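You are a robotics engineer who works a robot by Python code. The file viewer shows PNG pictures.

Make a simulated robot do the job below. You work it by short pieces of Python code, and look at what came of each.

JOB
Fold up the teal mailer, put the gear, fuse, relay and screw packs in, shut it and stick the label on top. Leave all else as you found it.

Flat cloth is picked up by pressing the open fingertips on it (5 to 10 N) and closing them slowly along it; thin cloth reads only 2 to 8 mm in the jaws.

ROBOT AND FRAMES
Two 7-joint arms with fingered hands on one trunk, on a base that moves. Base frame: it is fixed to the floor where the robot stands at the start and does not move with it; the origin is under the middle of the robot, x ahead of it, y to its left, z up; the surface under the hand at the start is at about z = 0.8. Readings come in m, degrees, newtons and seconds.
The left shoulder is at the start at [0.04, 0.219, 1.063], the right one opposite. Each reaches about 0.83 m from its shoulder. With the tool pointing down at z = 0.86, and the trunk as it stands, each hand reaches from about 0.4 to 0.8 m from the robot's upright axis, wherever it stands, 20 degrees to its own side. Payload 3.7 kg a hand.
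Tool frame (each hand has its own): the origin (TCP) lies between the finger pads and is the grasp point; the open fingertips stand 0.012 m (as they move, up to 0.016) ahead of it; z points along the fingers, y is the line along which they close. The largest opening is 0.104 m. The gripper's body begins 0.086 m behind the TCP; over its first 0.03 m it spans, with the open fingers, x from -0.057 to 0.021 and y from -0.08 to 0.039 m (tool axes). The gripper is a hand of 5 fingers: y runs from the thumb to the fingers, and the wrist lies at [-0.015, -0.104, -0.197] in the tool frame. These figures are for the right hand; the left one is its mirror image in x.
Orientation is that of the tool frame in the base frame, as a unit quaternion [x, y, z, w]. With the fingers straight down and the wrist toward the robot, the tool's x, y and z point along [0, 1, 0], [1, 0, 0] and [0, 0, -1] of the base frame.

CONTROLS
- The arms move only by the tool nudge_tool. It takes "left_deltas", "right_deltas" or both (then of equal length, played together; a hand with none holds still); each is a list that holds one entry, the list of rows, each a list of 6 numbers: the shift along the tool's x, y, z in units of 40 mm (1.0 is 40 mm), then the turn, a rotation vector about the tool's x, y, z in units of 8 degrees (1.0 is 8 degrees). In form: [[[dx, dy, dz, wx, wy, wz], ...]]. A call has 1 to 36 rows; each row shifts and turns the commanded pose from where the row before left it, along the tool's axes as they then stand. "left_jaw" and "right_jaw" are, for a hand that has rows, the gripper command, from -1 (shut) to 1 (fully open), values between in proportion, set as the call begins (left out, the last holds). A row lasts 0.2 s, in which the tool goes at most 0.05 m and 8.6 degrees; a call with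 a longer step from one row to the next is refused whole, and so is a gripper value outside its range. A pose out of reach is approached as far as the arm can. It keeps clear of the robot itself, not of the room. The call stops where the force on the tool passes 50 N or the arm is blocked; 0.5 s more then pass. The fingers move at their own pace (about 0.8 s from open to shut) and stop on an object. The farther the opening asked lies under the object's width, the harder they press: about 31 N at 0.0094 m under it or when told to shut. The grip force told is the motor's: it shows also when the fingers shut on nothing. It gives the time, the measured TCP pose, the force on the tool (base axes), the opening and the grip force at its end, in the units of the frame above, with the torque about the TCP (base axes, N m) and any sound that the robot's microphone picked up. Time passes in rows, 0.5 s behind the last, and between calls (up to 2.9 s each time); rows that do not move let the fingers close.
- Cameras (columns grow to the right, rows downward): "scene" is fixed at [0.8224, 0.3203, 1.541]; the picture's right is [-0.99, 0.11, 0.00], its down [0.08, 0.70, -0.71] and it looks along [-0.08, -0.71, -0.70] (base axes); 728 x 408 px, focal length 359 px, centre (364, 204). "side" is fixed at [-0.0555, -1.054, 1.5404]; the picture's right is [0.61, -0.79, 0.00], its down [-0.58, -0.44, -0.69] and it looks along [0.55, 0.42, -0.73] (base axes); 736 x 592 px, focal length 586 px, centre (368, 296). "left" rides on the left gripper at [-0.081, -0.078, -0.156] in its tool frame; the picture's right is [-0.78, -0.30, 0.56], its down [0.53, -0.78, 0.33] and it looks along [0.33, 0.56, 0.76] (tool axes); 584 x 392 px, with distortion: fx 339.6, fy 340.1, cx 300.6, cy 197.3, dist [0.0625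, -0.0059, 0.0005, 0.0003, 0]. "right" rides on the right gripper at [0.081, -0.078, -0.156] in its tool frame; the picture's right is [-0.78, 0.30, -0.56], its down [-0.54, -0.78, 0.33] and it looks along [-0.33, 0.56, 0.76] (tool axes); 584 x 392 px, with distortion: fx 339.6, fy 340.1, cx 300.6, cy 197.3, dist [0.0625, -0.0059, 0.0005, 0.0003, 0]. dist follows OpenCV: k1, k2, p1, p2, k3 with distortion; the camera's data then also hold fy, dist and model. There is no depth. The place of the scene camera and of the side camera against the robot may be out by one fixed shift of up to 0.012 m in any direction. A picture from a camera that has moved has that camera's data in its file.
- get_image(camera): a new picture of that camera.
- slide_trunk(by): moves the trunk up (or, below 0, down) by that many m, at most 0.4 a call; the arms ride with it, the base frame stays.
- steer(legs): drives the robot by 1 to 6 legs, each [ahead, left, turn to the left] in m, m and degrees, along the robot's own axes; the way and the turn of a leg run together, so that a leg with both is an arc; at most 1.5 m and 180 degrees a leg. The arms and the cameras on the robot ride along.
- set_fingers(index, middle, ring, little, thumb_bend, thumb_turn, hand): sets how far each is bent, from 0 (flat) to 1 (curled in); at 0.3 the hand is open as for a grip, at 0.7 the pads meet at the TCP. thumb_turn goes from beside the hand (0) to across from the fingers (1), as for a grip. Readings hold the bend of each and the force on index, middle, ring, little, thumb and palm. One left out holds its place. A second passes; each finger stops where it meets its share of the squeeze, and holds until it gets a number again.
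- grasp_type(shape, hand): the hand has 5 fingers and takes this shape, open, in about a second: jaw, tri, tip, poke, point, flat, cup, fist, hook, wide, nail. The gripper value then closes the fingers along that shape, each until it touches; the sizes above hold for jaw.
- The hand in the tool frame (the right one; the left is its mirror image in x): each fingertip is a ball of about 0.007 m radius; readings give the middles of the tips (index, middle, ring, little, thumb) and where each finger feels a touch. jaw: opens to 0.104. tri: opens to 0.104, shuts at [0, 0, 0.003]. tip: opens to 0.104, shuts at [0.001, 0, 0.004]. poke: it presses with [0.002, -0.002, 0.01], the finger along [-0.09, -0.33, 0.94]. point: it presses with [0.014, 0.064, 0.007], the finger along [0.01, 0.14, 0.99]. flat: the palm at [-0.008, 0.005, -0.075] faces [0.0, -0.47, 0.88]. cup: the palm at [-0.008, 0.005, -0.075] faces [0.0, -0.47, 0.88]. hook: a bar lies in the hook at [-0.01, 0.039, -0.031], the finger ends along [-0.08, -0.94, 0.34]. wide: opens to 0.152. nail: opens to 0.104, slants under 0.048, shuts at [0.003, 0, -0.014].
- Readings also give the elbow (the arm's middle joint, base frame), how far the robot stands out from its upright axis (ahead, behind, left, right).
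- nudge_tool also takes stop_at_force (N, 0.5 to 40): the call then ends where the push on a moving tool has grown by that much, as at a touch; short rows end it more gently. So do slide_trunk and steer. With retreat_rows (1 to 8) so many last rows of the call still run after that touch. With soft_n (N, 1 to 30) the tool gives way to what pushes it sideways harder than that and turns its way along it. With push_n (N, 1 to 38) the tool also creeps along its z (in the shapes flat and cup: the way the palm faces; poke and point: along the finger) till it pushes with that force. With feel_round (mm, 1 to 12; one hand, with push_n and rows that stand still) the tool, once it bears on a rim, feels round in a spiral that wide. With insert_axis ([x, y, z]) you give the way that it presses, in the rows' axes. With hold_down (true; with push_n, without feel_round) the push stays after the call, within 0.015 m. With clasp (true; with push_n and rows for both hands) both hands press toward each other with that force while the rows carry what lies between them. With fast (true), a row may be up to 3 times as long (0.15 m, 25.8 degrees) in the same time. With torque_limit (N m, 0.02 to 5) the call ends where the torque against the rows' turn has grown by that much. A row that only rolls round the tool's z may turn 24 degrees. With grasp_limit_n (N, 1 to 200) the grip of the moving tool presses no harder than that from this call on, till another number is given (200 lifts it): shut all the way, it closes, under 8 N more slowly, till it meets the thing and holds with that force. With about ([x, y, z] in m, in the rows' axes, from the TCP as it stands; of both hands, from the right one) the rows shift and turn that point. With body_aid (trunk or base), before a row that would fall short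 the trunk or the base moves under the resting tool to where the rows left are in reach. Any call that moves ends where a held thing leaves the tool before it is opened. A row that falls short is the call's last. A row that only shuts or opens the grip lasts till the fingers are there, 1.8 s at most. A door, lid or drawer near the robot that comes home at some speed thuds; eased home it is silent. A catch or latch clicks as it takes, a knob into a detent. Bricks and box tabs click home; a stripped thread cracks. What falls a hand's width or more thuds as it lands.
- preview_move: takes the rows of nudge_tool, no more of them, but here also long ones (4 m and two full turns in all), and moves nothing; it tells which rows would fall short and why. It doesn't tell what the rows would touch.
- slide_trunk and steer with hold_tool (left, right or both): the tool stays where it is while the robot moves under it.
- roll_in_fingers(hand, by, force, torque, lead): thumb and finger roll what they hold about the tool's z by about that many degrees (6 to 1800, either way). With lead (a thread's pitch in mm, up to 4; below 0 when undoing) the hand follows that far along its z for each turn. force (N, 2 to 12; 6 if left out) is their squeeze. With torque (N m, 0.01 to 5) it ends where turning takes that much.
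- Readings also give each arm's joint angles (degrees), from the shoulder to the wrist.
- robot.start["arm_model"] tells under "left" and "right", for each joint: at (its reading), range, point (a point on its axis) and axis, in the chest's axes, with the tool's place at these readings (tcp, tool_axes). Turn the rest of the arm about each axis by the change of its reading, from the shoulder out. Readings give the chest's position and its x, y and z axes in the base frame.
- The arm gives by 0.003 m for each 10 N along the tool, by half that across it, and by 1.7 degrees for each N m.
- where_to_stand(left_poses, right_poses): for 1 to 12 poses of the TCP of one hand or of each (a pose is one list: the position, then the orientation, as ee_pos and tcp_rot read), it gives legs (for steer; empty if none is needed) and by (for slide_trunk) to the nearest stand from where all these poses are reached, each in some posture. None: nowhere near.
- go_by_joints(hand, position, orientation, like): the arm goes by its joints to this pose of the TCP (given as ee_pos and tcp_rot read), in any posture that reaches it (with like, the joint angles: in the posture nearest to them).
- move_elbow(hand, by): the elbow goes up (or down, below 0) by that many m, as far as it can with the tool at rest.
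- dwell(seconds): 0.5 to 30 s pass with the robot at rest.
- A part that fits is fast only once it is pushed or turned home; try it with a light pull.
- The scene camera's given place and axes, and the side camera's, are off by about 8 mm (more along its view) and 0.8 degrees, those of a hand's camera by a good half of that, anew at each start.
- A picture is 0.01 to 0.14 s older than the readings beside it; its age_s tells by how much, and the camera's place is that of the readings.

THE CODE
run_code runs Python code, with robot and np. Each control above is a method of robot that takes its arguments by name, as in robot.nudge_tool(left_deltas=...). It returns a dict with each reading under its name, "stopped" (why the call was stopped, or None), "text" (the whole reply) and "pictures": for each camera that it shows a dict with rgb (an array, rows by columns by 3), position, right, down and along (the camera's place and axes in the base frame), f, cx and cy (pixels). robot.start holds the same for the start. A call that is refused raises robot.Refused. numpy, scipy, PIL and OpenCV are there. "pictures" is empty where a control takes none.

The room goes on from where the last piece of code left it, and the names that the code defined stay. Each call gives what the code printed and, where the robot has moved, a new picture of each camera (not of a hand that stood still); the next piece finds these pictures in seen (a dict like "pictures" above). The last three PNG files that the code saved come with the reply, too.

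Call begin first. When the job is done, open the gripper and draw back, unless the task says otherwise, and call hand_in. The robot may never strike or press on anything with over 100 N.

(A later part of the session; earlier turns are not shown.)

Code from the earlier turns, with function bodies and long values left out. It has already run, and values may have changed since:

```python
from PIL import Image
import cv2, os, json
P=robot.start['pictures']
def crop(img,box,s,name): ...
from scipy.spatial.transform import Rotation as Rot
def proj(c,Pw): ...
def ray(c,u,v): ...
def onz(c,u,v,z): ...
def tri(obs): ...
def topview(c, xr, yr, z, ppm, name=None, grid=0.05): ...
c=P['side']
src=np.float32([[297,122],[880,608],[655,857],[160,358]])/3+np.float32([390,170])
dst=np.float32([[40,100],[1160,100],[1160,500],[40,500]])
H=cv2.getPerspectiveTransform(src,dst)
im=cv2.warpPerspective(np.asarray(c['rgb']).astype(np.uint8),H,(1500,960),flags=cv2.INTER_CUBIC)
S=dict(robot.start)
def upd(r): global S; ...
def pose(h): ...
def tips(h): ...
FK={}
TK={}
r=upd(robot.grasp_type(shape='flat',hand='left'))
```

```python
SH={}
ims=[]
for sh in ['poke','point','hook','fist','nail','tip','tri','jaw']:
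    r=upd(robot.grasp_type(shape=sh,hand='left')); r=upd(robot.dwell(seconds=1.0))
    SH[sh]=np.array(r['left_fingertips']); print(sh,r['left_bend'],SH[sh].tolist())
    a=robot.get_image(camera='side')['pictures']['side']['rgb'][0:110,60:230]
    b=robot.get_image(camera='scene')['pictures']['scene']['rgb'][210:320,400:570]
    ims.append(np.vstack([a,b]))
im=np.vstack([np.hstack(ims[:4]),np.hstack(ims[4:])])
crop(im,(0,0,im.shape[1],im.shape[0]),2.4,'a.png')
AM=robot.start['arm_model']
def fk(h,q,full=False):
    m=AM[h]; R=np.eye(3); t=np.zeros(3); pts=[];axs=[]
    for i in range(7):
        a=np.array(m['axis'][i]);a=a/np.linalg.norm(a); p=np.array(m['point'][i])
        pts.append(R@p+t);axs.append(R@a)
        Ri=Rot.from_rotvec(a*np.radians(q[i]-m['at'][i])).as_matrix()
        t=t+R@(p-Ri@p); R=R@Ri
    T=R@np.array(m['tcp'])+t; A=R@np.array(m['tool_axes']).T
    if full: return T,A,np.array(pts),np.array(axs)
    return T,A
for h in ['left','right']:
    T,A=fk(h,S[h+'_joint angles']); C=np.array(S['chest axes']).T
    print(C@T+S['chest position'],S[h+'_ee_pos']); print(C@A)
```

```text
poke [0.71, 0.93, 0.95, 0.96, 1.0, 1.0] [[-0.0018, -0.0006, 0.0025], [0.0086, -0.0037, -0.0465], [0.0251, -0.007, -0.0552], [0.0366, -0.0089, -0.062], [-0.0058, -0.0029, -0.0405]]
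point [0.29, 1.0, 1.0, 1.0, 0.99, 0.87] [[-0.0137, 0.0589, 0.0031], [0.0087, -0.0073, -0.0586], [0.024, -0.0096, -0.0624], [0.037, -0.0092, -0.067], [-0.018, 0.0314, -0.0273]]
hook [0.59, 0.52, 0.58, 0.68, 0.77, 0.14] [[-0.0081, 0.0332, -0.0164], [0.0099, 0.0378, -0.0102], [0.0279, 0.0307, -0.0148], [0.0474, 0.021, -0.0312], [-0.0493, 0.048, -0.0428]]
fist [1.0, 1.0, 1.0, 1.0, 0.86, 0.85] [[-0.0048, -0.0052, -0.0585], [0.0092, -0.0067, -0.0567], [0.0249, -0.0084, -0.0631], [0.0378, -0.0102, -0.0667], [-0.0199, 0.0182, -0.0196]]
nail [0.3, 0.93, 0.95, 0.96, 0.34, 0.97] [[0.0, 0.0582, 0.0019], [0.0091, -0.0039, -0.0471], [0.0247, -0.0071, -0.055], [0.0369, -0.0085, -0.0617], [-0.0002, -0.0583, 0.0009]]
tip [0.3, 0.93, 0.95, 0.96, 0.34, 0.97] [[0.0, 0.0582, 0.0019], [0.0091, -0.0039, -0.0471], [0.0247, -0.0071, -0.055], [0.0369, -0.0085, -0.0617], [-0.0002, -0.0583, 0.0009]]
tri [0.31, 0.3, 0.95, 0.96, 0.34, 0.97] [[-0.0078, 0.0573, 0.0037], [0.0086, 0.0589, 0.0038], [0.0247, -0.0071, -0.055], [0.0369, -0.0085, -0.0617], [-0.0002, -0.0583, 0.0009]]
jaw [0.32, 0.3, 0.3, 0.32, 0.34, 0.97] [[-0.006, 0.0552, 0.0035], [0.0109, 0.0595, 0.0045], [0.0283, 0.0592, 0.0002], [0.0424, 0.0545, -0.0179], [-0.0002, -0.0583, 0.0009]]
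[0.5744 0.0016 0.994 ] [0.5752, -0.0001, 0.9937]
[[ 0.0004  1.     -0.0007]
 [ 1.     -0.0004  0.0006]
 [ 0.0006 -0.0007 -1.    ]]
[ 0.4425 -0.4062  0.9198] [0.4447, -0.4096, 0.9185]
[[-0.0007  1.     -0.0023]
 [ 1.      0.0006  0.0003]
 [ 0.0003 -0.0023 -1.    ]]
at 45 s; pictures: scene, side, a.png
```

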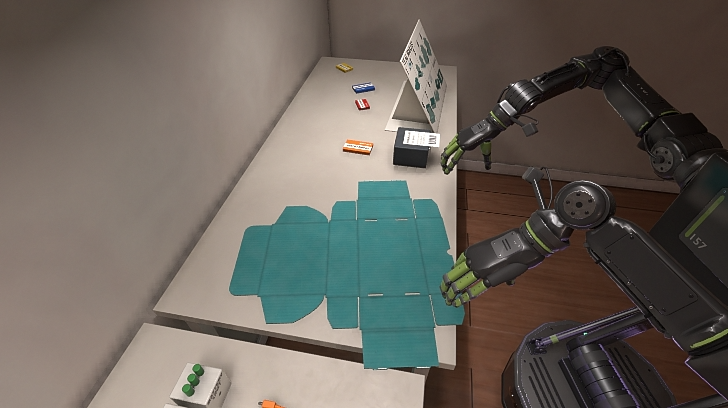

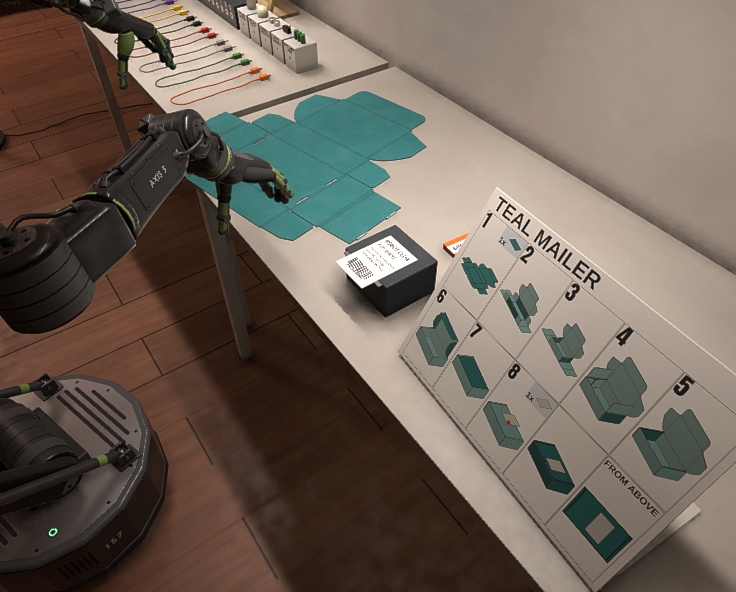

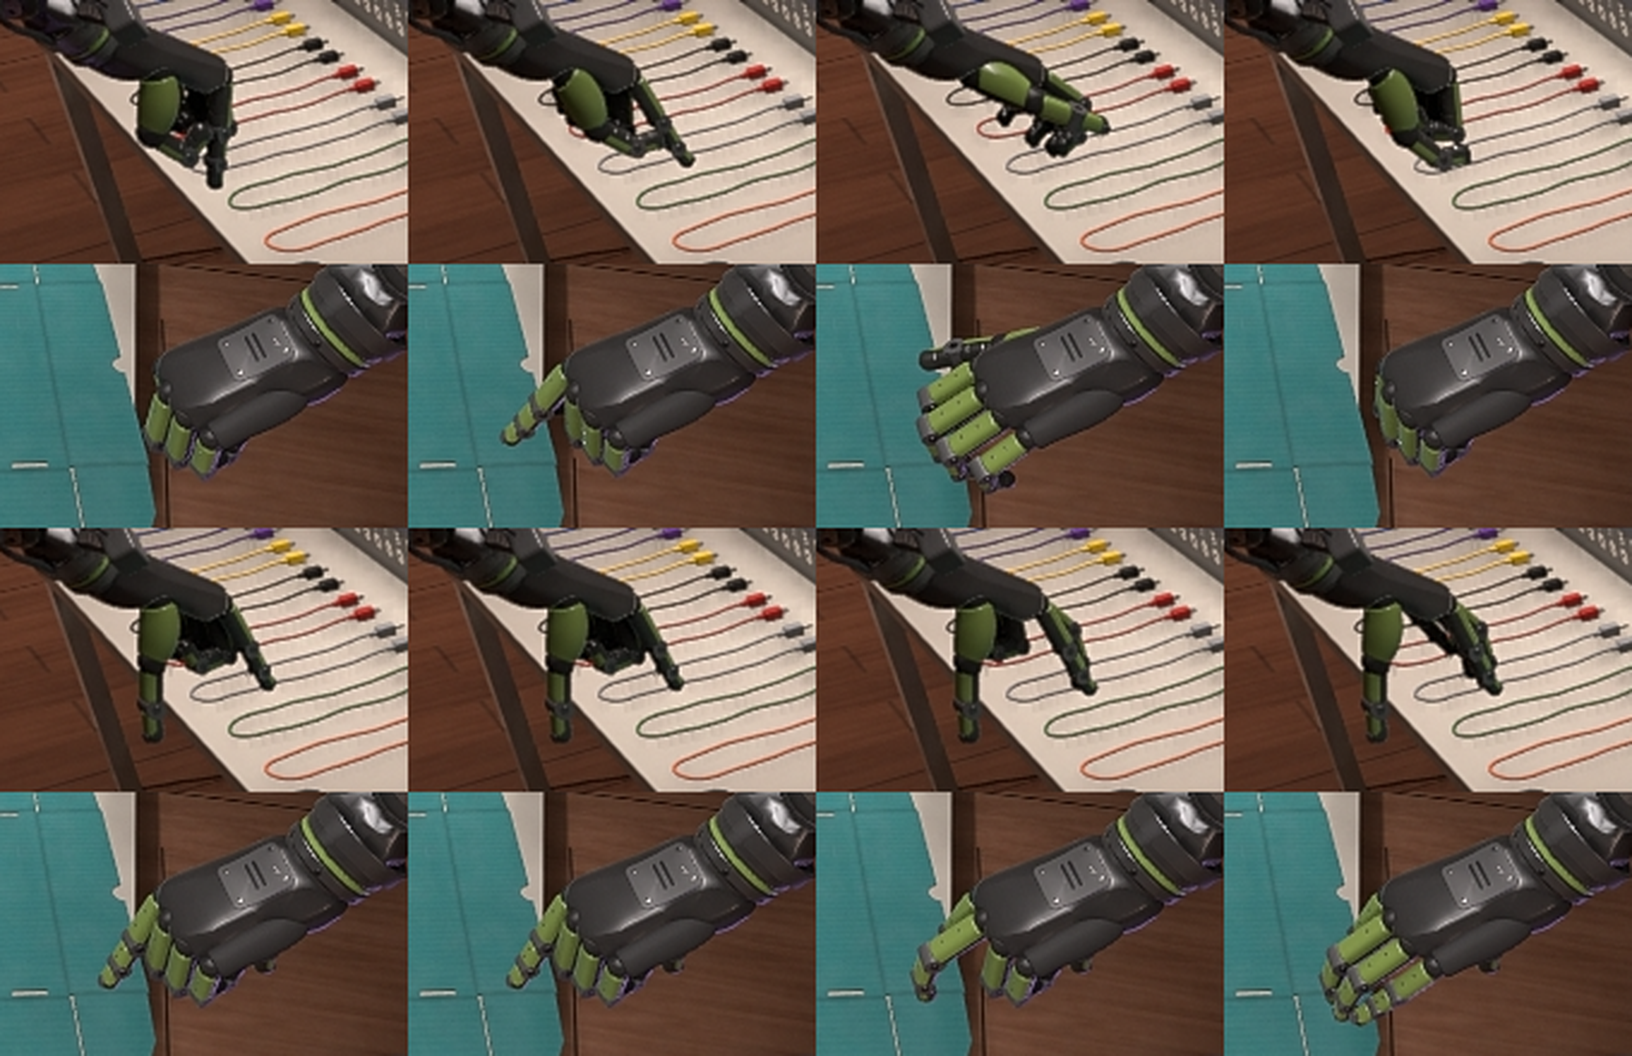

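```python
R0=np.array([[0,1,0],[1,0,0],[0,0,-1.]]).T
def Rz(d): return Rot.from_euler('z',d,degrees=True).as_matrix()
def Ry(d): return Rot.from_euler('y',d,degrees=True).as_matrix()
def Rx(d): return Rot.from_euler('x',d,degrees=True).as_matrix()
def ori(yaw=0,pitch=0,roll=0):
    # pitch>0: fingers tilt ahead; roll>0: fingers tilt to the left
    return Rz(yaw)@Rx(roll)@Ry(-pitch)@R0
def mkrows(p,R,wps,step=0.03,dang=6.0):
    rows=[]
    for (p1,R1) in wps:
        p1=np.array(p1,float); R1=R if R1 is None else R1
        rv=Rot.from_matrix(R.T@R1).as_rotvec()
        n=max(1,int(np.ceil(max(np.linalg.norm(p1-p)/step,np.degrees(np.linalg.norm(rv))/dang)-1e-6)))
        dp=(p1-p)/n; dR=Rot.from_rotvec(rv/n).as_matrix()
        for i in range(n):
            rows.append(list(R.T@dp/0.04)+list(np.degrees(rv/n)/8)); R=R@dR
        p=p1;R=R1
    return [[float(x) for x in r] for r in rows]
def brief(r,hs=('left','right')):
    if r.get('stopped'): print('  STOPPED:',r['stopped'])
    for k in r:
        if 'sound' in k or 'heard' in k or 'note' in k: print('  ',k,r[k])
    for ln in r['text'].split('\n'):
        key=ln.split(':')[0]
        if key not in robot.start and not key.endswith('mean force') and not ln.startswith('at '): print('  >>',ln)
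    for h in hs:
        print('  ',h[0].upper(),'p',np.array(r[h+'_ee_pos']),'F',r.get(h+'_mean force',r[h+'_wrist_force']),'w',r[h+'_width'],'ff',r[h+'_finger forces'],'q',r[h+'_joint angles'])
def mv(h,wps,step=0.03,dang=6.0,jaw=None,hold=0,quiet=False,**kw):
    p,R=pose(h); rows=mkrows(p,R,wps,step,dang)+[[0.]*6]*hold
    while rows:
        a={h+'_deltas':[rows[:36]]}; rows=rows[36:]
        if jaw is not None: a[h+'_jaw']=jaw
        r=upd(robot.nudge_tool(**a,**kw))
        if r['stopped']: break
    if not quiet or r['stopped']:
        brief(r,(h,))
        if wps:
            p,R=pose(h); e=p-np.array(wps[-1][0]); ea=0 if wps[-1][1] is None else np.degrees(Rot.from_matrix(R.T@wps[-1][1]).magnitude())
            print('   err mm',np.round(e*1000,1),'deg %.1f'%ea)
    return r
def pv(h,wps,step=0.05,dang=8):
    p,R=pose(h); rows=mkrows(p,R,wps,step,dang)
    if len(rows)>36: rows=mkrows(p,R,wps,0.15,25)
    r=robot.preview_move(**{h+'_deltas':[rows]}); print(r['text']); return r
def cam(n): return robot.get_image(camera=n)['pictures'][n]
sc,sd=P['scene'],P['side']
print('card top near',tri([(sc,310+538/6,10+305/6),(sd,496.7,187.3)]))
print('card bottom near',tri([(sc,310+757/6,10+742/6),(sd,399.3,352.7)]))
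print('label corner',tri([(sc,310+778/6,10+822/6),(sd,336,262)]), tri([(sc,310+780/6,10+742/6),(sd,362,287)]), tri([(sc,310+558/6,10+802/6),(sd,389,235)]))
print('printer top',tri([(sc,310+507/6,10+815/6),(sd,395,224)]),tri([(sc,310+530/6,10+703/6),(sd,437,260)]))
for n,uv in dict(orange=(358,146),red=(362.5,103.5),blue=(363.5,86.5),yellow=(344.5,67)).items(): print(n,onz(sc,*uv,0.815))
print('table corners',[onz(sc,*uv,0.8) for uv in [(455.5,365),(154,309),(321.5,57),(457,66)]])
# blank corners both cams
print(tri([(sc,200+633/4,160+87/4),(sd,400.5,207.5)]),tri([(sc,200+826/4,160+84/4),(sd,353,240)]))
```

```text
card top near (array([ 0.5801, -0.7937,  1.0611]), [0.0046991526997545285, 0.004699152699754521])
card bottom near (array([ 0.4336, -0.7486,  0.8072]), [0.006544567187301934, 0.006544567187301856])
label corner (array([ 0.4781, -0.5814,  0.8727]), [0.0031633175321960495, 0.003163317532196109]) (array([ 0.458 , -0.6522,  0.8741]), [0.0035440224632119033, 0.0035440224632119675]) (array([ 0.5892, -0.6107,  0.8724]), [0.004506738212396002, 0.004506738212395718])
printer top (array([ 0.6187, -0.6017,  0.8729]), [0.003987781603117736, 0.00398778160311763]) (array([ 0.587 , -0.7105,  0.8707]), [0.0035133386389882824, 0.003513338638988214])
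orange [ 0.7291 -0.6994  0.815 ]
red [ 0.6821 -0.9883  0.815 ]
blue [ 0.6619 -1.1335  0.815 ]
yellow [ 0.7293 -1.3386  0.815 ]
table corners [array([0.6064, 0.0533, 0.8   ]), array([ 1.2498, -0.144 ,  0.8   ]), array([ 0.834 , -1.5031,  0.8   ]), array([ 0.1863, -1.3237,  0.8   ])]
(array([ 0.7429, -0.5288,  0.7978]), [0.003377954531665347, 0.0033779545316653305]) (array([ 0.596 , -0.5162,  0.8017]), [0.0019293079951988213, 0.0019293079951991305])
at 45 s; pictures: none, as the robot has not moved
```

```python
r=upd(robot.slide_trunk(by=0.10)); brief(r)
mv('right',[((0.45,-0.22,1.04),ori(20))])
mv('left',[((0.45,0.22,1.04),ori(-20))])
print(S['text'])
```

```text
L p [0.5765 0.001  1.0935] F [0.4, -0.3, -1.0] w 0.0969 ff [0.0, 0.0, 0.0, 0.1, 0.0, 0.1] q [100.4, 13.7, -80.9, 80.5, -115.8, 88.0, -114.8]
   R p [ 0.4446 -0.4079  1.0186] F [0.3, 0.2, -0.6] w 0.1036 ff [0.0, 0.0, 0.0, 0.0, 0.0, 0.0] q [-5.2, 101.4, 7.6, 114.6, 82.8, -54.7, 31.8]
  >> right joints allow a turn about the tool's z of: [100.0, -140.0]
   R p [ 0.4485 -0.2206  1.0395] F [-0.3, 0.1, 0.6] w 0.1036 ff [0.0, 0.0, 0.0, 0.0, 0.0, 0.1] q [-28.3, 128.8, 29.6, 123.4, 89.4, -38.1, 45.1]
   err mm [-1.5 -0.6 -0.5] deg 0.3
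  >> left joints allow a turn about the tool's z of: [20.0, -330.0]
   L p [0.45   0.2192 1.0387] F [-0.8, -0.5, -0.4] w 0.0969 ff [0.0, 0.0, 0.1, 0.1, 0.1, 0.1] q [90.2, 66.0, -74.9, 122.9, -104.3, 73.0, -141.4]
   err mm [ 0.  -0.8 -1.3] deg 0.4
time_s: 54.1
left_ee_pos: [0.45, 0.2192, 1.0387]
left_tcp_rot: [0.819, 0.573, 0.001, 0.003]
left_wrist_force: [-0.8, -0.5, -0.4]
left_moment: [0.03, 0.04, 0.02]
left_width: 0.0969
left_finger_force: 0.0
left_shape: jaw
left_bend: [0.31, 0.3, 0.3, 0.31, 0.34, 0.97]
left_finger forces: [0.0, 0.0, 0.1, 0.1, 0.1, 0.1]
left_fingertips: [[-0.0065, 0.057, 0.0035], [0.0109, 0.0595, 0.0045], [0.0283, 0.0592, 0.0002], [0.0428, 0.0555, -0.0184], [-0.0002, -0.0583, 0.0009]]
left_joint angles: [90.2, 66.0, -74.9, 122.9, -104.3, 73.0, -141.4]
left_elbow: [0.1838, 0.5006, 1.1684]
right_ee_pos: [0.4497, -0.22, 1.041]
right_tcp_rot: [0.576, 0.818, 0.001, 0.001]
right_wrist_force: [-0.5, -0.4, 0.3]
right_moment: [0.02, -0.01, 0.01]
right_width: 0.1036
right_finger_force: 0.2
right_shape: jaw
right_bend: [0.3, 0.3, 0.3, 0.3, 0.3, 0.97]
right_finger forces: [0.0, 0.1, 0.0, 0.0, 0.1, 0.1]
right_fingertips: [[0.0059, 0.0581, 0.0029], [-0.0102, 0.0587, 0.0039], [-0.0284, 0.0592, -0.0004], [-0.0431, 0.0575, -0.0189], [0.0, -0.0585, 0.0021]]
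right_joint angles: [-28.5, 128.9, 29.7, 123.1, 89.6, -37.9, 44.9]
right_elbow: [0.1556, -0.461, 1.3381]
left joints allow a turn about the tool's z of: [20.0, -330.0]
trunk travel left (down, up): [-0.4, 0.071]
robot x, y, heading: [0.0006, 0.0005, 0.1]
stands out: [0.529, 0.343, 0.571, 0.539]
chest position: [0.0021, 0.0005, 1.1642]
chest axes: [[1.0, 0.0, -0.0015], [0.0, 1.0, -0.0001], [0.0015, 0.0001, 1.0]]
at 54 s; pictures: scene, right, left, side
```

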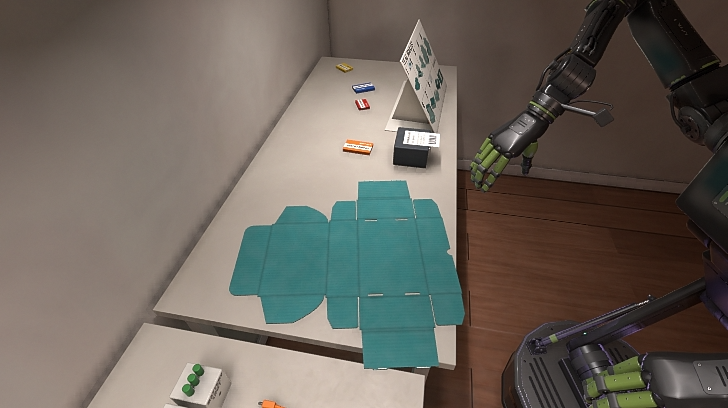

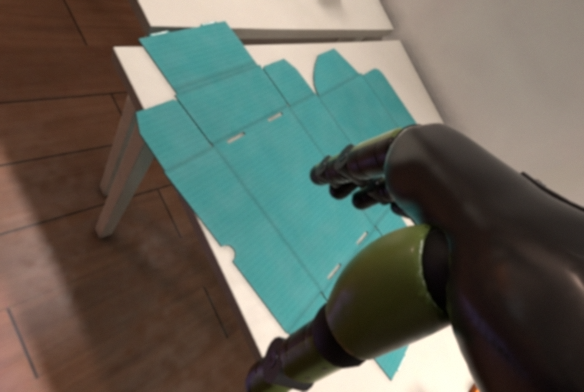

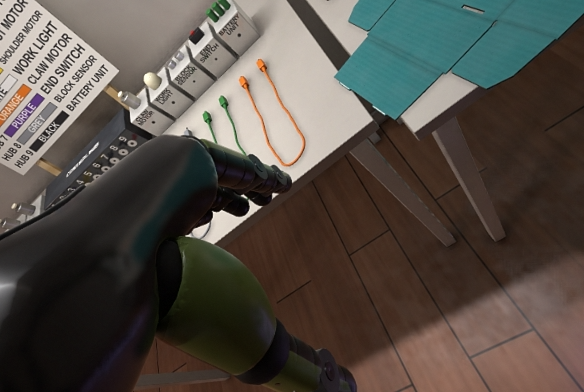

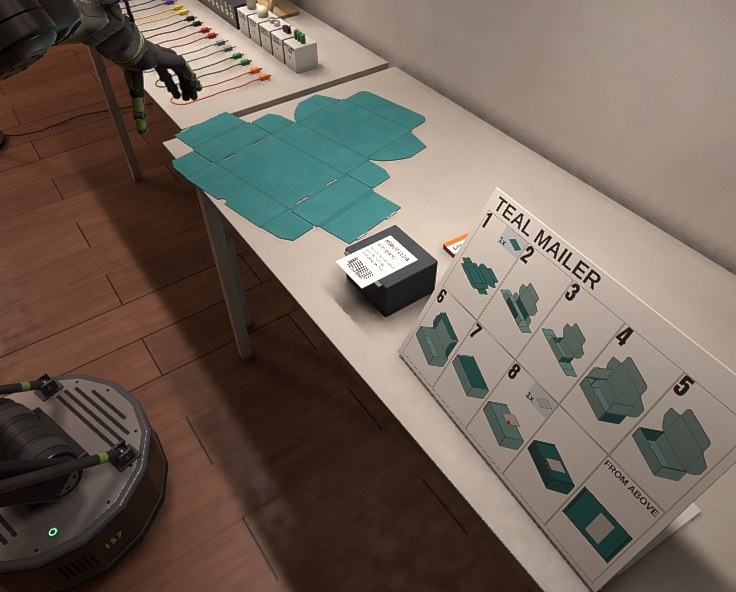

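```python
CLEAN={k:dict(v) for k,v in seen.items()}
from scipy.optimize import least_squares
def chest(): return np.array(S['chest position']), np.array(S['chest axes']).T
def ik(h,p,R,q0=None,ch=None,wreg=0.002,elbow=None):
    cp,C=chest() if ch is None else ch
    pl=C.T@(np.array(p)-cp); Rl=C.T@R
    q0=np.array(S[h+'_joint angles'] if q0 is None else q0,float)
    lo,hi=np.array(AM[h]['range']).T
    def res(q):
        T,A,pts,_=fk(h,q,True)
        e=[(T-pl)*100,Rot.from_matrix(A.T@Rl).as_rotvec()*20,(q-q0)*wreg]
        if elbow is not None: e.append([(pts[3][2]-elbow)*3])
        return np.concatenate(e)
    s=least_squares(res,np.clip(q0,lo+2.1,hi-2.1),bounds=(lo+2,hi-2),max_nfev=100)
    T,A,pts,_=fk(h,s.x,True)
    return s.x,np.linalg.norm(T-pl),np.degrees(Rot.from_matrix(A.T@Rl).magnitude()),C@pts[3]+cp
p,R=pose('left')
rng=np.random.default_rng(0); lo,hi=np.array(AM['left']['range']).T
for i in range(14):
    q,e,a,el=ik('left',p,R,rng.uniform(lo,hi),elbow=0.0,wreg=0.0002)
    if e<0.002 and a<1: print(np.round(q),el)
p,R=pose('right')
for i in range(14):
    q,e,a,el=ik('right',p,R,rng.uniform(lo,hi),elbow=0.0,wreg=0.0002)
    if e<0.002 and a<1: print('R',np.round(q),el)
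```

```text
[ -64.  115.   74.  123. -101.   62. -138.] [0.1771 0.5023 1.2244]
[  88.   65.  -72.  123. -105.   74. -141.] [0.1908 0.5017 1.1638]
[  88.   65.  -73.  123. -105.   74. -141.] [0.1908 0.5018 1.1641]
[ 88.  65. -72. 123.  75. -74.  39.] [0.1911 0.5016 1.1636]
[-64. 115.  74. 123.  79. -62.  42.] [0.1772 0.5023 1.2245]
[  88.   65.  -73.  123. -105.   74. -141.] [0.1908 0.5018 1.1641]
[ 88.  65. -72. 123.  75. -74.  39.] [0.191  0.5016 1.1636]
R [ 87.  66. -71. 123.  75. -75.  38.] [ 0.1878 -0.4982  1.1637]
R [ 87.  66. -71. 123.  75. -75.  38.] [ 0.1878 -0.4982  1.1635]
R [  87.   66.  -71.  123. -105.   75. -142.] [ 0.1877 -0.4983  1.1635]
R [-64. 114.  75. 123.  80. -62.  41.] [ 0.1736 -0.4991  1.2249]
at 54 s; pictures: none, as the robot has not moved
```

```python
def quat(R): return [float(x) for x in Rot.from_matrix(R).as_quat()]
def gbj(h,p,R,like=None):
    a=dict(hand=h,position=[float(x) for x in p],orientation=quat(R))
    if like is not None: a['like']=[float(x) for x in like]
    try:
        r=upd(robot.go_by_joints(**a)); brief(r,(h,)); return r
    except robot.Refused as e: print('REFUSED',e)
gbj('left',(0.45,0.22,1.06),ori(-20),[105,62,-85,123,75,-65,39])
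gbj('right',(0.45,-0.22,1.06),ori(20),[105,62,-85,123,75,-65,39])
print(S['left_elbow'],S['right_elbow'])
```

```text
L p [0.4496 0.2202 1.0607] F [0.0, -0.2, 0.3] w 0.0969 ff [0.0, 0.0, 0.0, 0.1, 0.0, 0.1] q [98.3, 65.8, -80.6, 121.7, 79.7, -73.0, 38.6]
   R p [ 0.4511 -0.2201  1.0582] F [-0.3, -0.5, 0.1] w 0.1035 ff [0.0, 0.1, 0.0, 0.1, 0.1, 0.0] q [101.3, 65.6, -83.7, 121.2, 80.5, -72.1, 38.5]
[0.1845, 0.4997, 1.192] [0.1877, -0.5023, 1.1961]
at 66 s; pictures: scene, right, left, side
```

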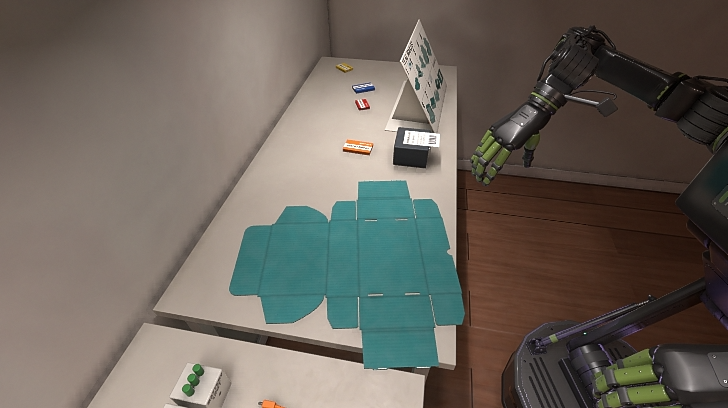

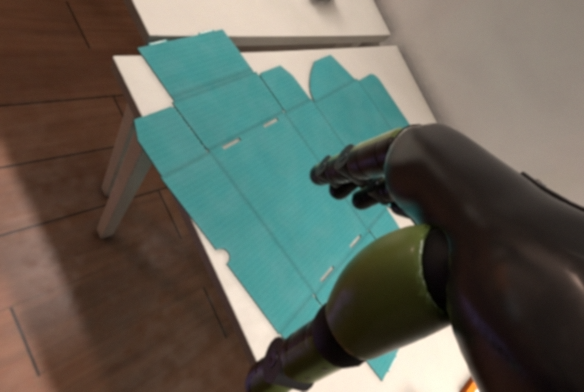

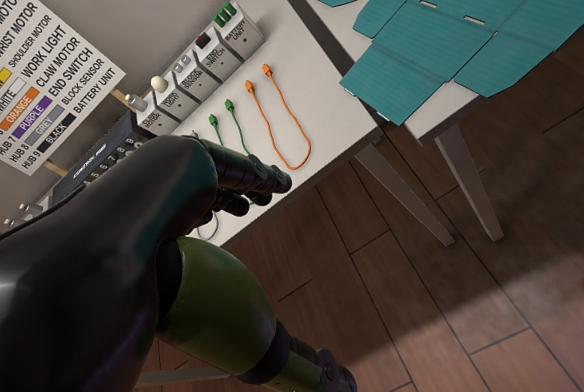

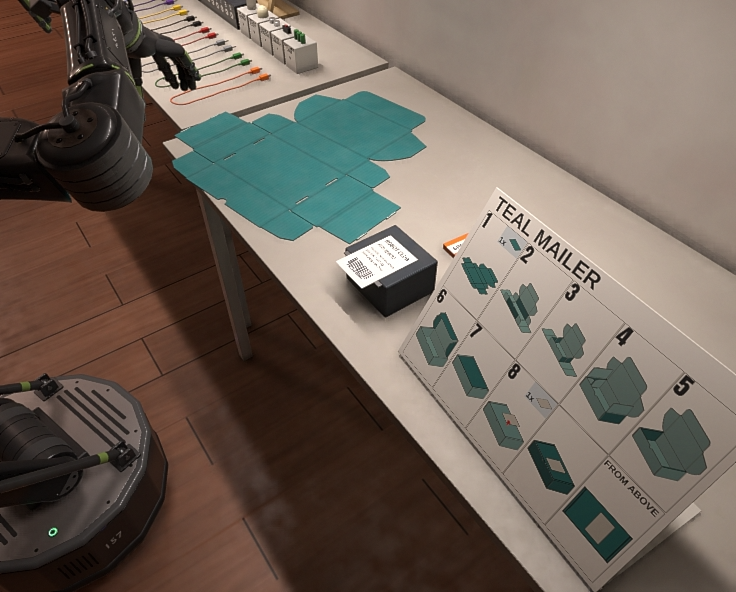

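```python
r=upd(robot.steer(legs=[[0.093,-0.115,0],[0,0,-17]])); brief(r); print(r['robot x, y, heading'])
TH=-17.0
T0=np.array([0.6064,0.0533,0.8])  # table front-left corner
def tw(u,v,w=0): return T0+Rz(TH)@np.array([u,v,w])
def wt(p): return (np.asarray(p)-T0)@Rz(TH)
def to(yaw=0,pitch=0,roll=0): return ori(TH+yaw,pitch,roll)
print(wt(pose('left')[0]),wt(pose('right')[0]),wt([0.69,-0.238,0.8]),wt([0.093,-0.115,0.8]))
VIEWS=[]
def snap(n):
    c=cam(n); c['tp'],c['tR']=pose(n) if n in('left','right') else (None,None); c['name']=n; VIEWS.append(c); return c
mv('right',[(tw(-0.02,-0.62,0.28),to(15))])
mv('left',[(tw(0.05,-0.10,0.22),to(-20))]); c1=snap('left')
mv('left',[(tw(0.08,-0.20,0.18),to(0,10))]); c2=snap('left')
crop(c1['rgb'],(0,0,584,392),2,'a.png');crop(c2['rgb'],(0,0,584,392),2,'b.png')
```

```text
L p [ 0.5872 -0.0395  1.0605] F [-0.3, 0.4, 0.6] w 0.0969 ff [0.1, 0.1, 0.1, 0.0, 0.1, 0.0] q [99.6, 65.7, -81.4, 121.7, 80.1, -73.2, 38.5]
   R p [ 0.4554 -0.46    1.0601] F [0.4, 0.4, -0.6] w 0.1035 ff [0.0, 0.0, 0.0, 0.0, 0.0, 0.1] q [101.3, 65.6, -83.6, 121.5, 80.3, -72.2, 38.7]
[0.0946, -0.1152, -17.4]
[ 0.0088 -0.0944  0.2605] [ 0.0057 -0.535   0.2601] [ 0.1651 -0.2541  0.    ] [-0.4418 -0.311   0.    ]
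  >> right joints allow a turn about the tool's z of: [150.0, -190.0]
   R p [ 0.4037 -0.5325  1.08  ] F [-0.4, 0.7, 0.4] w 0.1035 ff [0.0, 0.0, 0.0, 0.0, 0.1, 0.0] q [102.5, 79.5, -79.4, 121.4, 87.1, -75.3, 28.4]
   err mm [-2.3  1.3  0. ] deg 0.4
  >> left joints allow a turn about the tool's z of: [180.0, -160.0]
   L p [ 0.6251 -0.0582  1.0195] F [-0.1, -0.2, 0.0] w 0.0969 ff [0.0, 0.0, 0.0, 0.0, 0.0, 0.0] q [93.9, 61.0, -84.0, 114.7, 74.0, -67.7, 37.5]
   err mm [ 0.1 -1.3 -0.5] deg 0.5
  >> left joints allow a turn about the tool's z of: [220.0, -100.0]
   L p [ 0.6226 -0.1613  0.9799] F [0.0, -0.5, 0.0] w 0.0969 ff [0.0, 0.0, 0.1, 0.1, 0.0, 0.1] q [86.9, 40.8, -88.4, 117.2, 41.4, -80.4, 80.5]
   err mm [-1.8  0.1 -0.1] deg 0.4
at 76 s; pictures: scene, right, left, side, a.png, b.png
```

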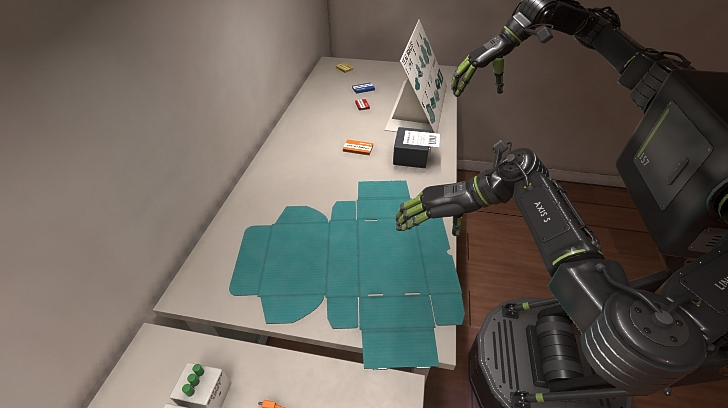

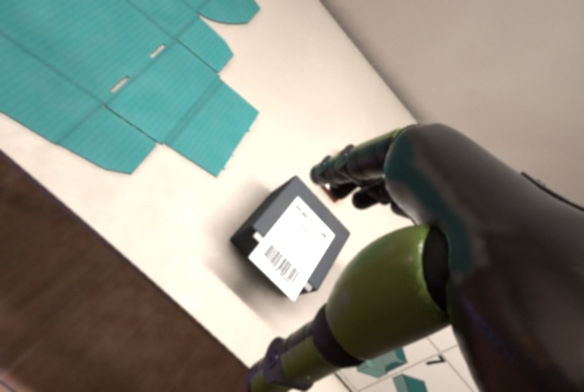

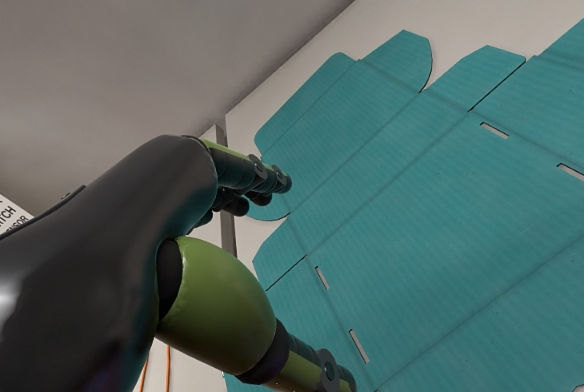

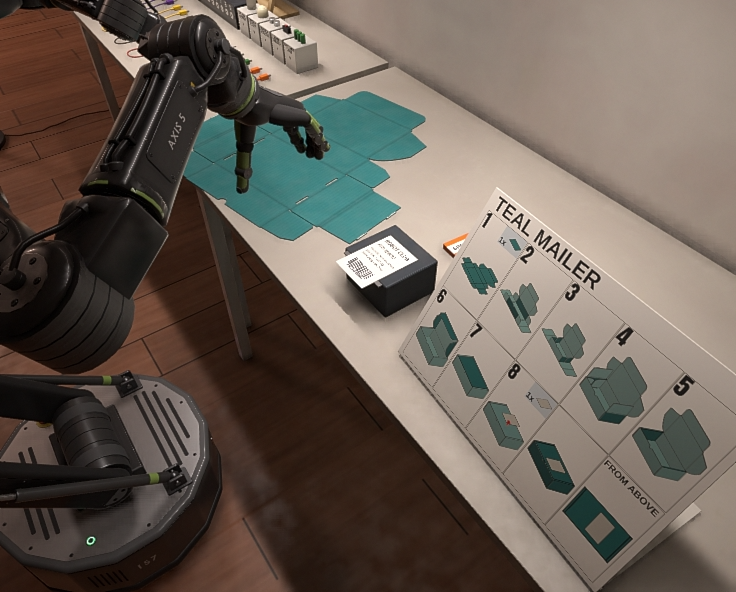

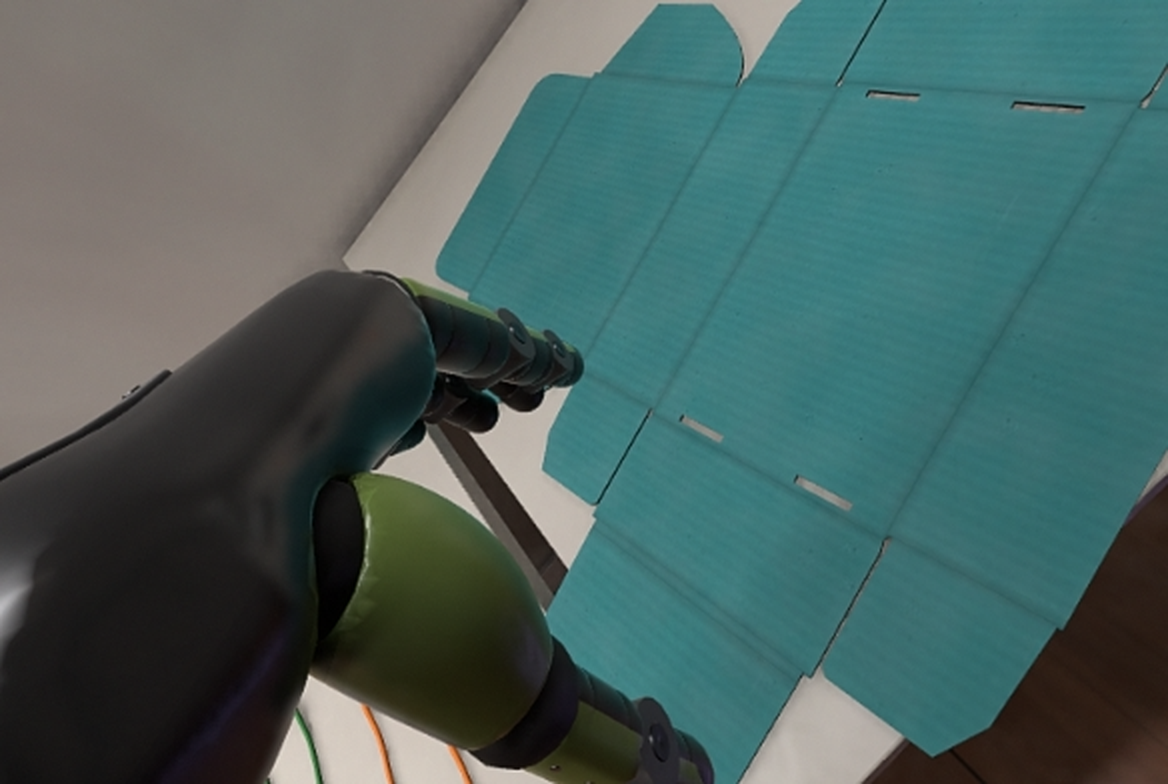

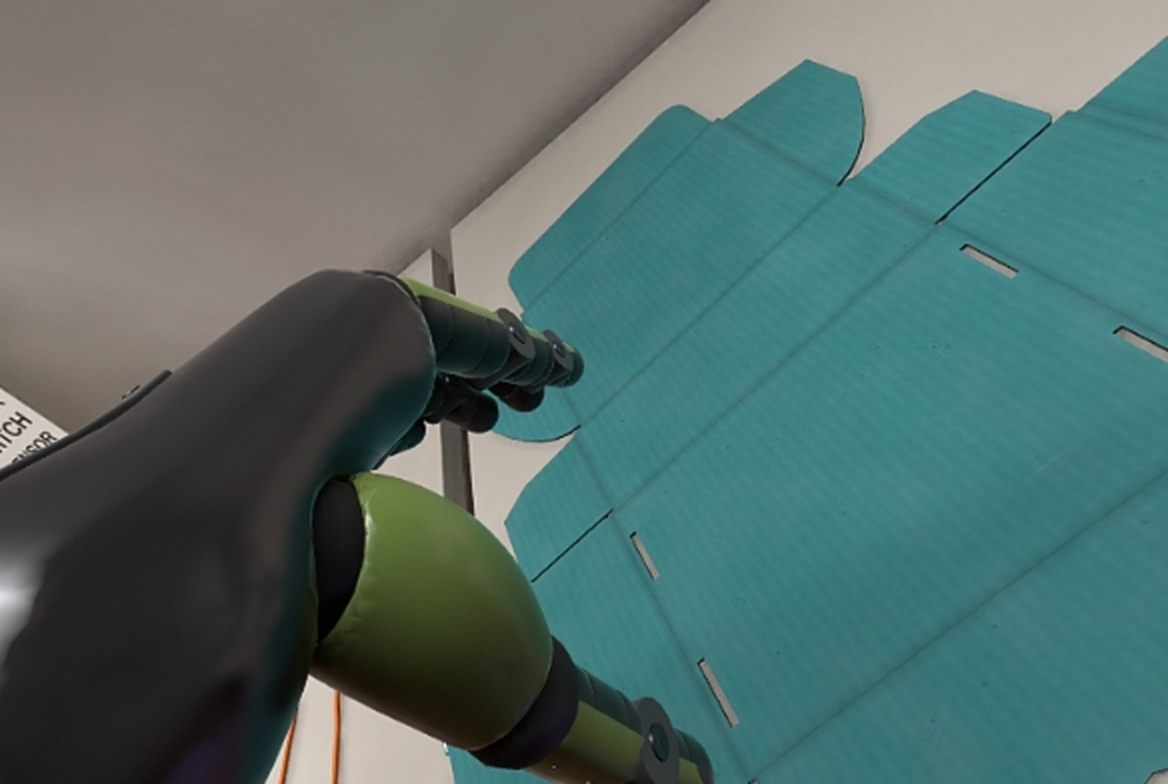

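```python
mv('left',[(tw(0.20,-0.12,0.26),to(-10,-15))],quiet=True); snap('left')
mv('left',[(tw(0.14,-0.16,0.26),to(-60,-15))],quiet=True); snap('left')
mv('left',[(tw(0.12,-0.05,0.30),to(0,-10))],quiet=True); snap('left')
upd(robot.grasp_type(shape='poke',hand='left'))
mv('left',[(tw(0.165,-0.25,0.04),to(-20))])
r=mv('left',[(tw(0.165,-0.25,-0.005),to(-20))],step=0.003,stop_at_force=2.0)
r=upd(robot.dwell(seconds=0.6)); brief(r,('left',)); print(tips('left')[0], r['left_fingertips'][0])
mv('left',[(tw(0.165,-0.25,0.06),to(-20)),(tw(0.02,0.02,0.27),to(-15))],quiet=True)
mv('right',[(tw(0.12,-0.42,0.28),to(0,-10))],quiet=True); snap('right')
mv('right',[(tw(0.20,-0.36,0.26),to(30,-15))],quiet=True); snap('right')
mv('right',[(tw(0.14,-0.34,0.22),to(70,-10))],quiet=True); snap('right')
mv('right',[(tw(0.06,-0.36,0.20),to(10,0))],quiet=True); snap('right')
mv('right',[(tw(-0.02,-0.58,0.28),to(15))],quiet=True); snap('right')
ims=[v['rgb'] for v in VIEWS]
im=np.vstack([np.hstack(ims[2:5]+[ims[9]]),np.hstack(ims[5:9])]); crop(im,(0,0,im.shape[1],im.shape[0]),0.7,'a.png')
```

```text
>> left joints allow a turn about the tool's z of: [70.0, -100.0]
   L p [ 0.6905 -0.2366  0.8408] F [-0.2, -0.1, 0.0] w 0.0001 ff [0.0, 0.1, 0.1, 0.0, 0.0, 0.0] q [74.2, 25.0, -88.5, 77.5, 52.5, -52.5, 43.8]
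   err mm [-0.6 -2.6  0.8] deg 0.5
  STOPPED: stopped in row 12 (left hand): the force on the tool changed by as much as was asked; the commanded pose now lies on the row's line, as far along as the tool got
  >> left_touch: [[-0.0049, 0.0031, 0.0107], -, -, -, -]
  >> left joints allow a turn about the tool's z of: [70.0, -90.0]
  >> stopped in row 12 (left hand): the force on the tool changed by as much as was asked; the commanded pose now lies on the row's line, as far along as the tool got
   L p [ 0.6901 -0.2353  0.8131] F [0.4, -0.4, 1.5] w 0.0001 ff [1.9, 0.0, 0.0, 0.1, 0.1, 0.0] q [71.4, 24.1, -89.6, 75.2, 49.6, -49.1, 44.8]
   err mm [-1.  -1.3 18.1] deg 0.1
  >> left_touch: [[-0.0049, 0.0028, 0.0114], -, -, -, -]
   L p [ 0.69   -0.2351  0.8131] F [-1.14, 0.47, 2.05] w 0.0001 ff [2.0, 0.0, 0.1, 0.0, 0.1, 0.0] q [71.4, 24.1, -89.6, 75.2, 49.6, -49.1, 44.8]
[ 0.6888 -0.2364  0.8104] [-0.0018, -0.0002, 0.0027]
at 109 s; pictures: scene, right, left, side, a.png
```

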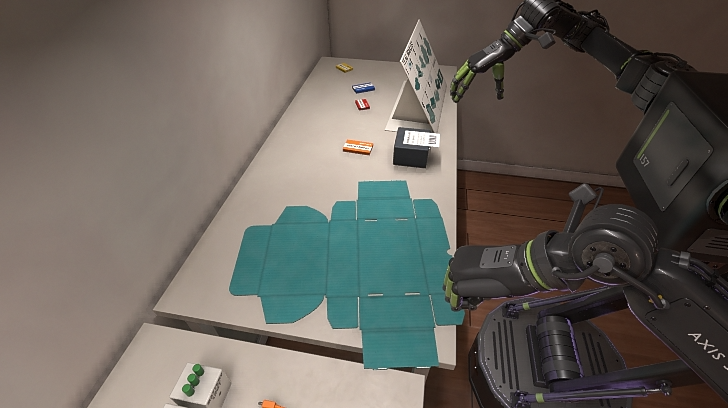

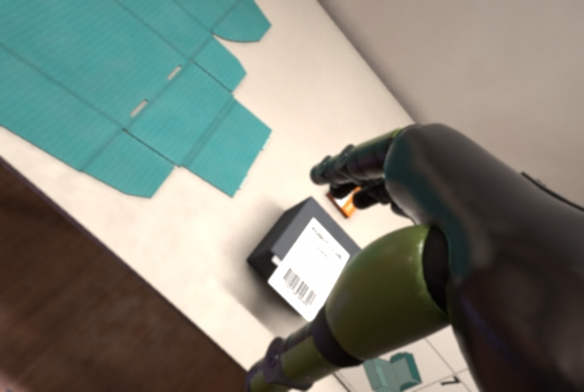

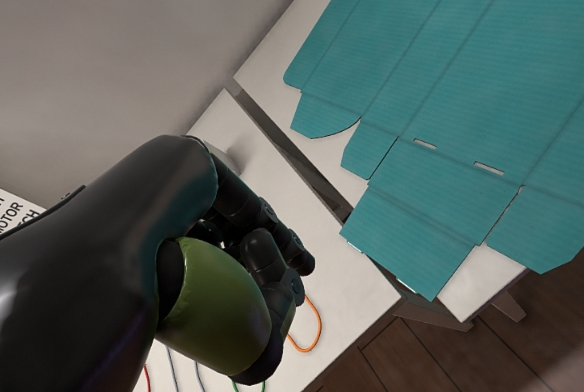

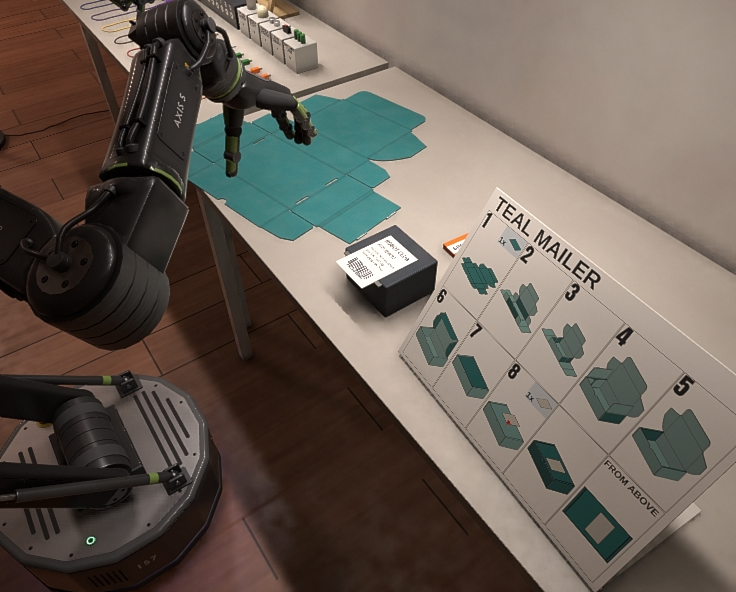

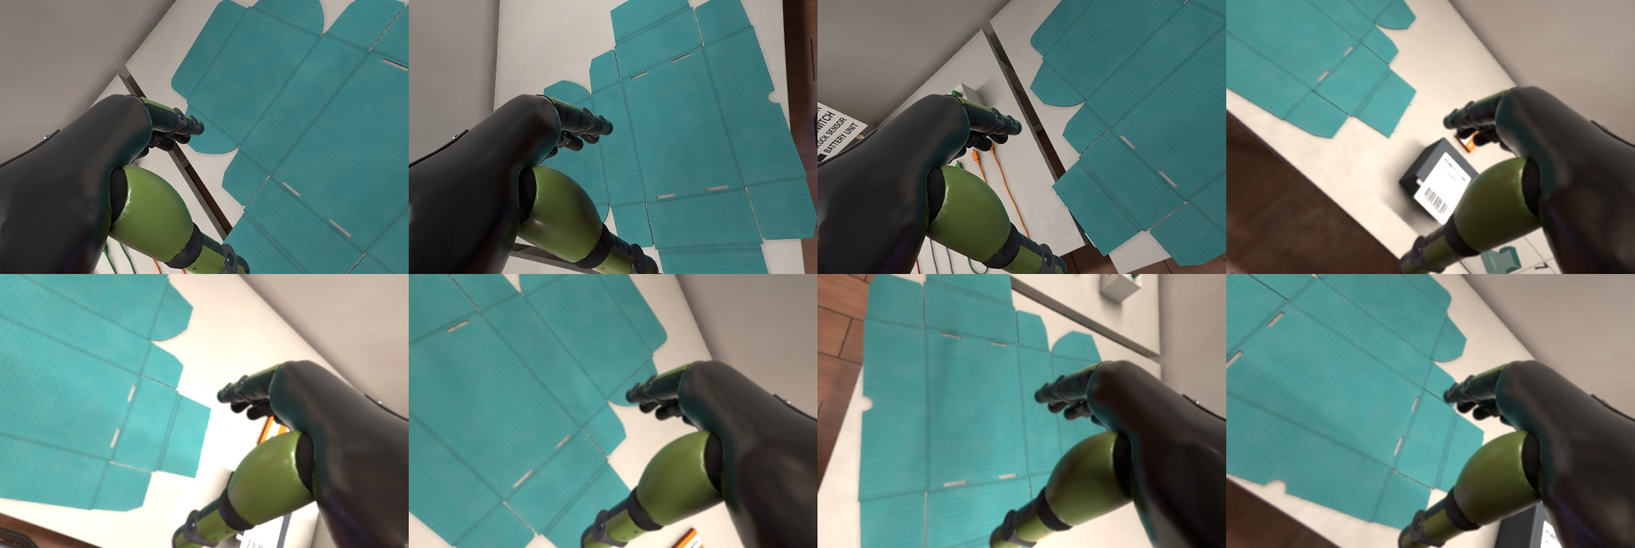

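```python
def planeview(c,O,A,B,ar,br,ppm,name=None,grid=0.02):
    # picture up = +A, picture right = -B
    xs=np.arange(ar[1],ar[0],-1/ppm); ys=np.arange(br[1],br[0],-1/ppm)
    X,Y=np.meshgrid(xs,ys,indexing='ij')
    Pw=np.asarray(O)+X[...,None]*np.asarray(A)+Y[...,None]*np.asarray(B)
    uv=proj(c,Pw).astype(np.float32); uv[((Pw-c['position'])@c['along'])<0.02]=-10
    im=cv2.remap(np.asarray(c['rgb']).astype(np.uint8),uv[...,0]-0.5,uv[...,1]-0.5,cv2.INTER_CUBIC)
    if grid:
        ov=im.copy()
        for x in np.arange(np.ceil(ar[0]/grid)*grid,ar[1],grid):
            r=int(round((ar[1]-x)*ppm)); cv2.line(ov,(0,r),(im.shape[1],r),(255,255,0),1)
            for I in(im,ov): cv2.putText(I,'%d'%round(x*1000),(2,r-2),0,0.4,(255,0,0),1)
        for y in np.arange(np.ceil(br[0]/grid)*grid,br[1],grid):
            q=int(round((br[1]-y)*ppm)); cv2.line(ov,(q,0),(q,im.shape[0]),(255,255,0),1)
            for I in(im,ov): cv2.putText(I,'%d'%round(y*1000),(q+2,12),0,0.4,(255,0,0),1)
        im=cv2.addWeighted(im,0.8,ov,0.2,0)
    if name: Image.fromarray(im).save(name)
    return im
Rb=Rz(-4.5); Ob=np.array([0.69,-0.238,0.802])
planeview(VIEWS[3],Ob,Rb[:,0],Rb[:,1],(-0.18,0.40),(-0.30,0.30),2000,'a.png',0)
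planeview(VIEWS[4],Ob,Rb[:,0],Rb[:,1],(-0.18,0.40),(-0.30,0.30),2000,'b.png',0)
VL=dict(seen['left']); VL['tp'],VL['tR']=pose('left'); VL['name']='left'; VIEWS.append(VL)
planeview(VIEWS[0],Ob,Rb[:,0],Rb[:,1],(-0.18,0.40),(-0.30,0.30),2000,'c.png',0)
```

```text
at 109 s; pictures: a.png, b.png, c.png
```

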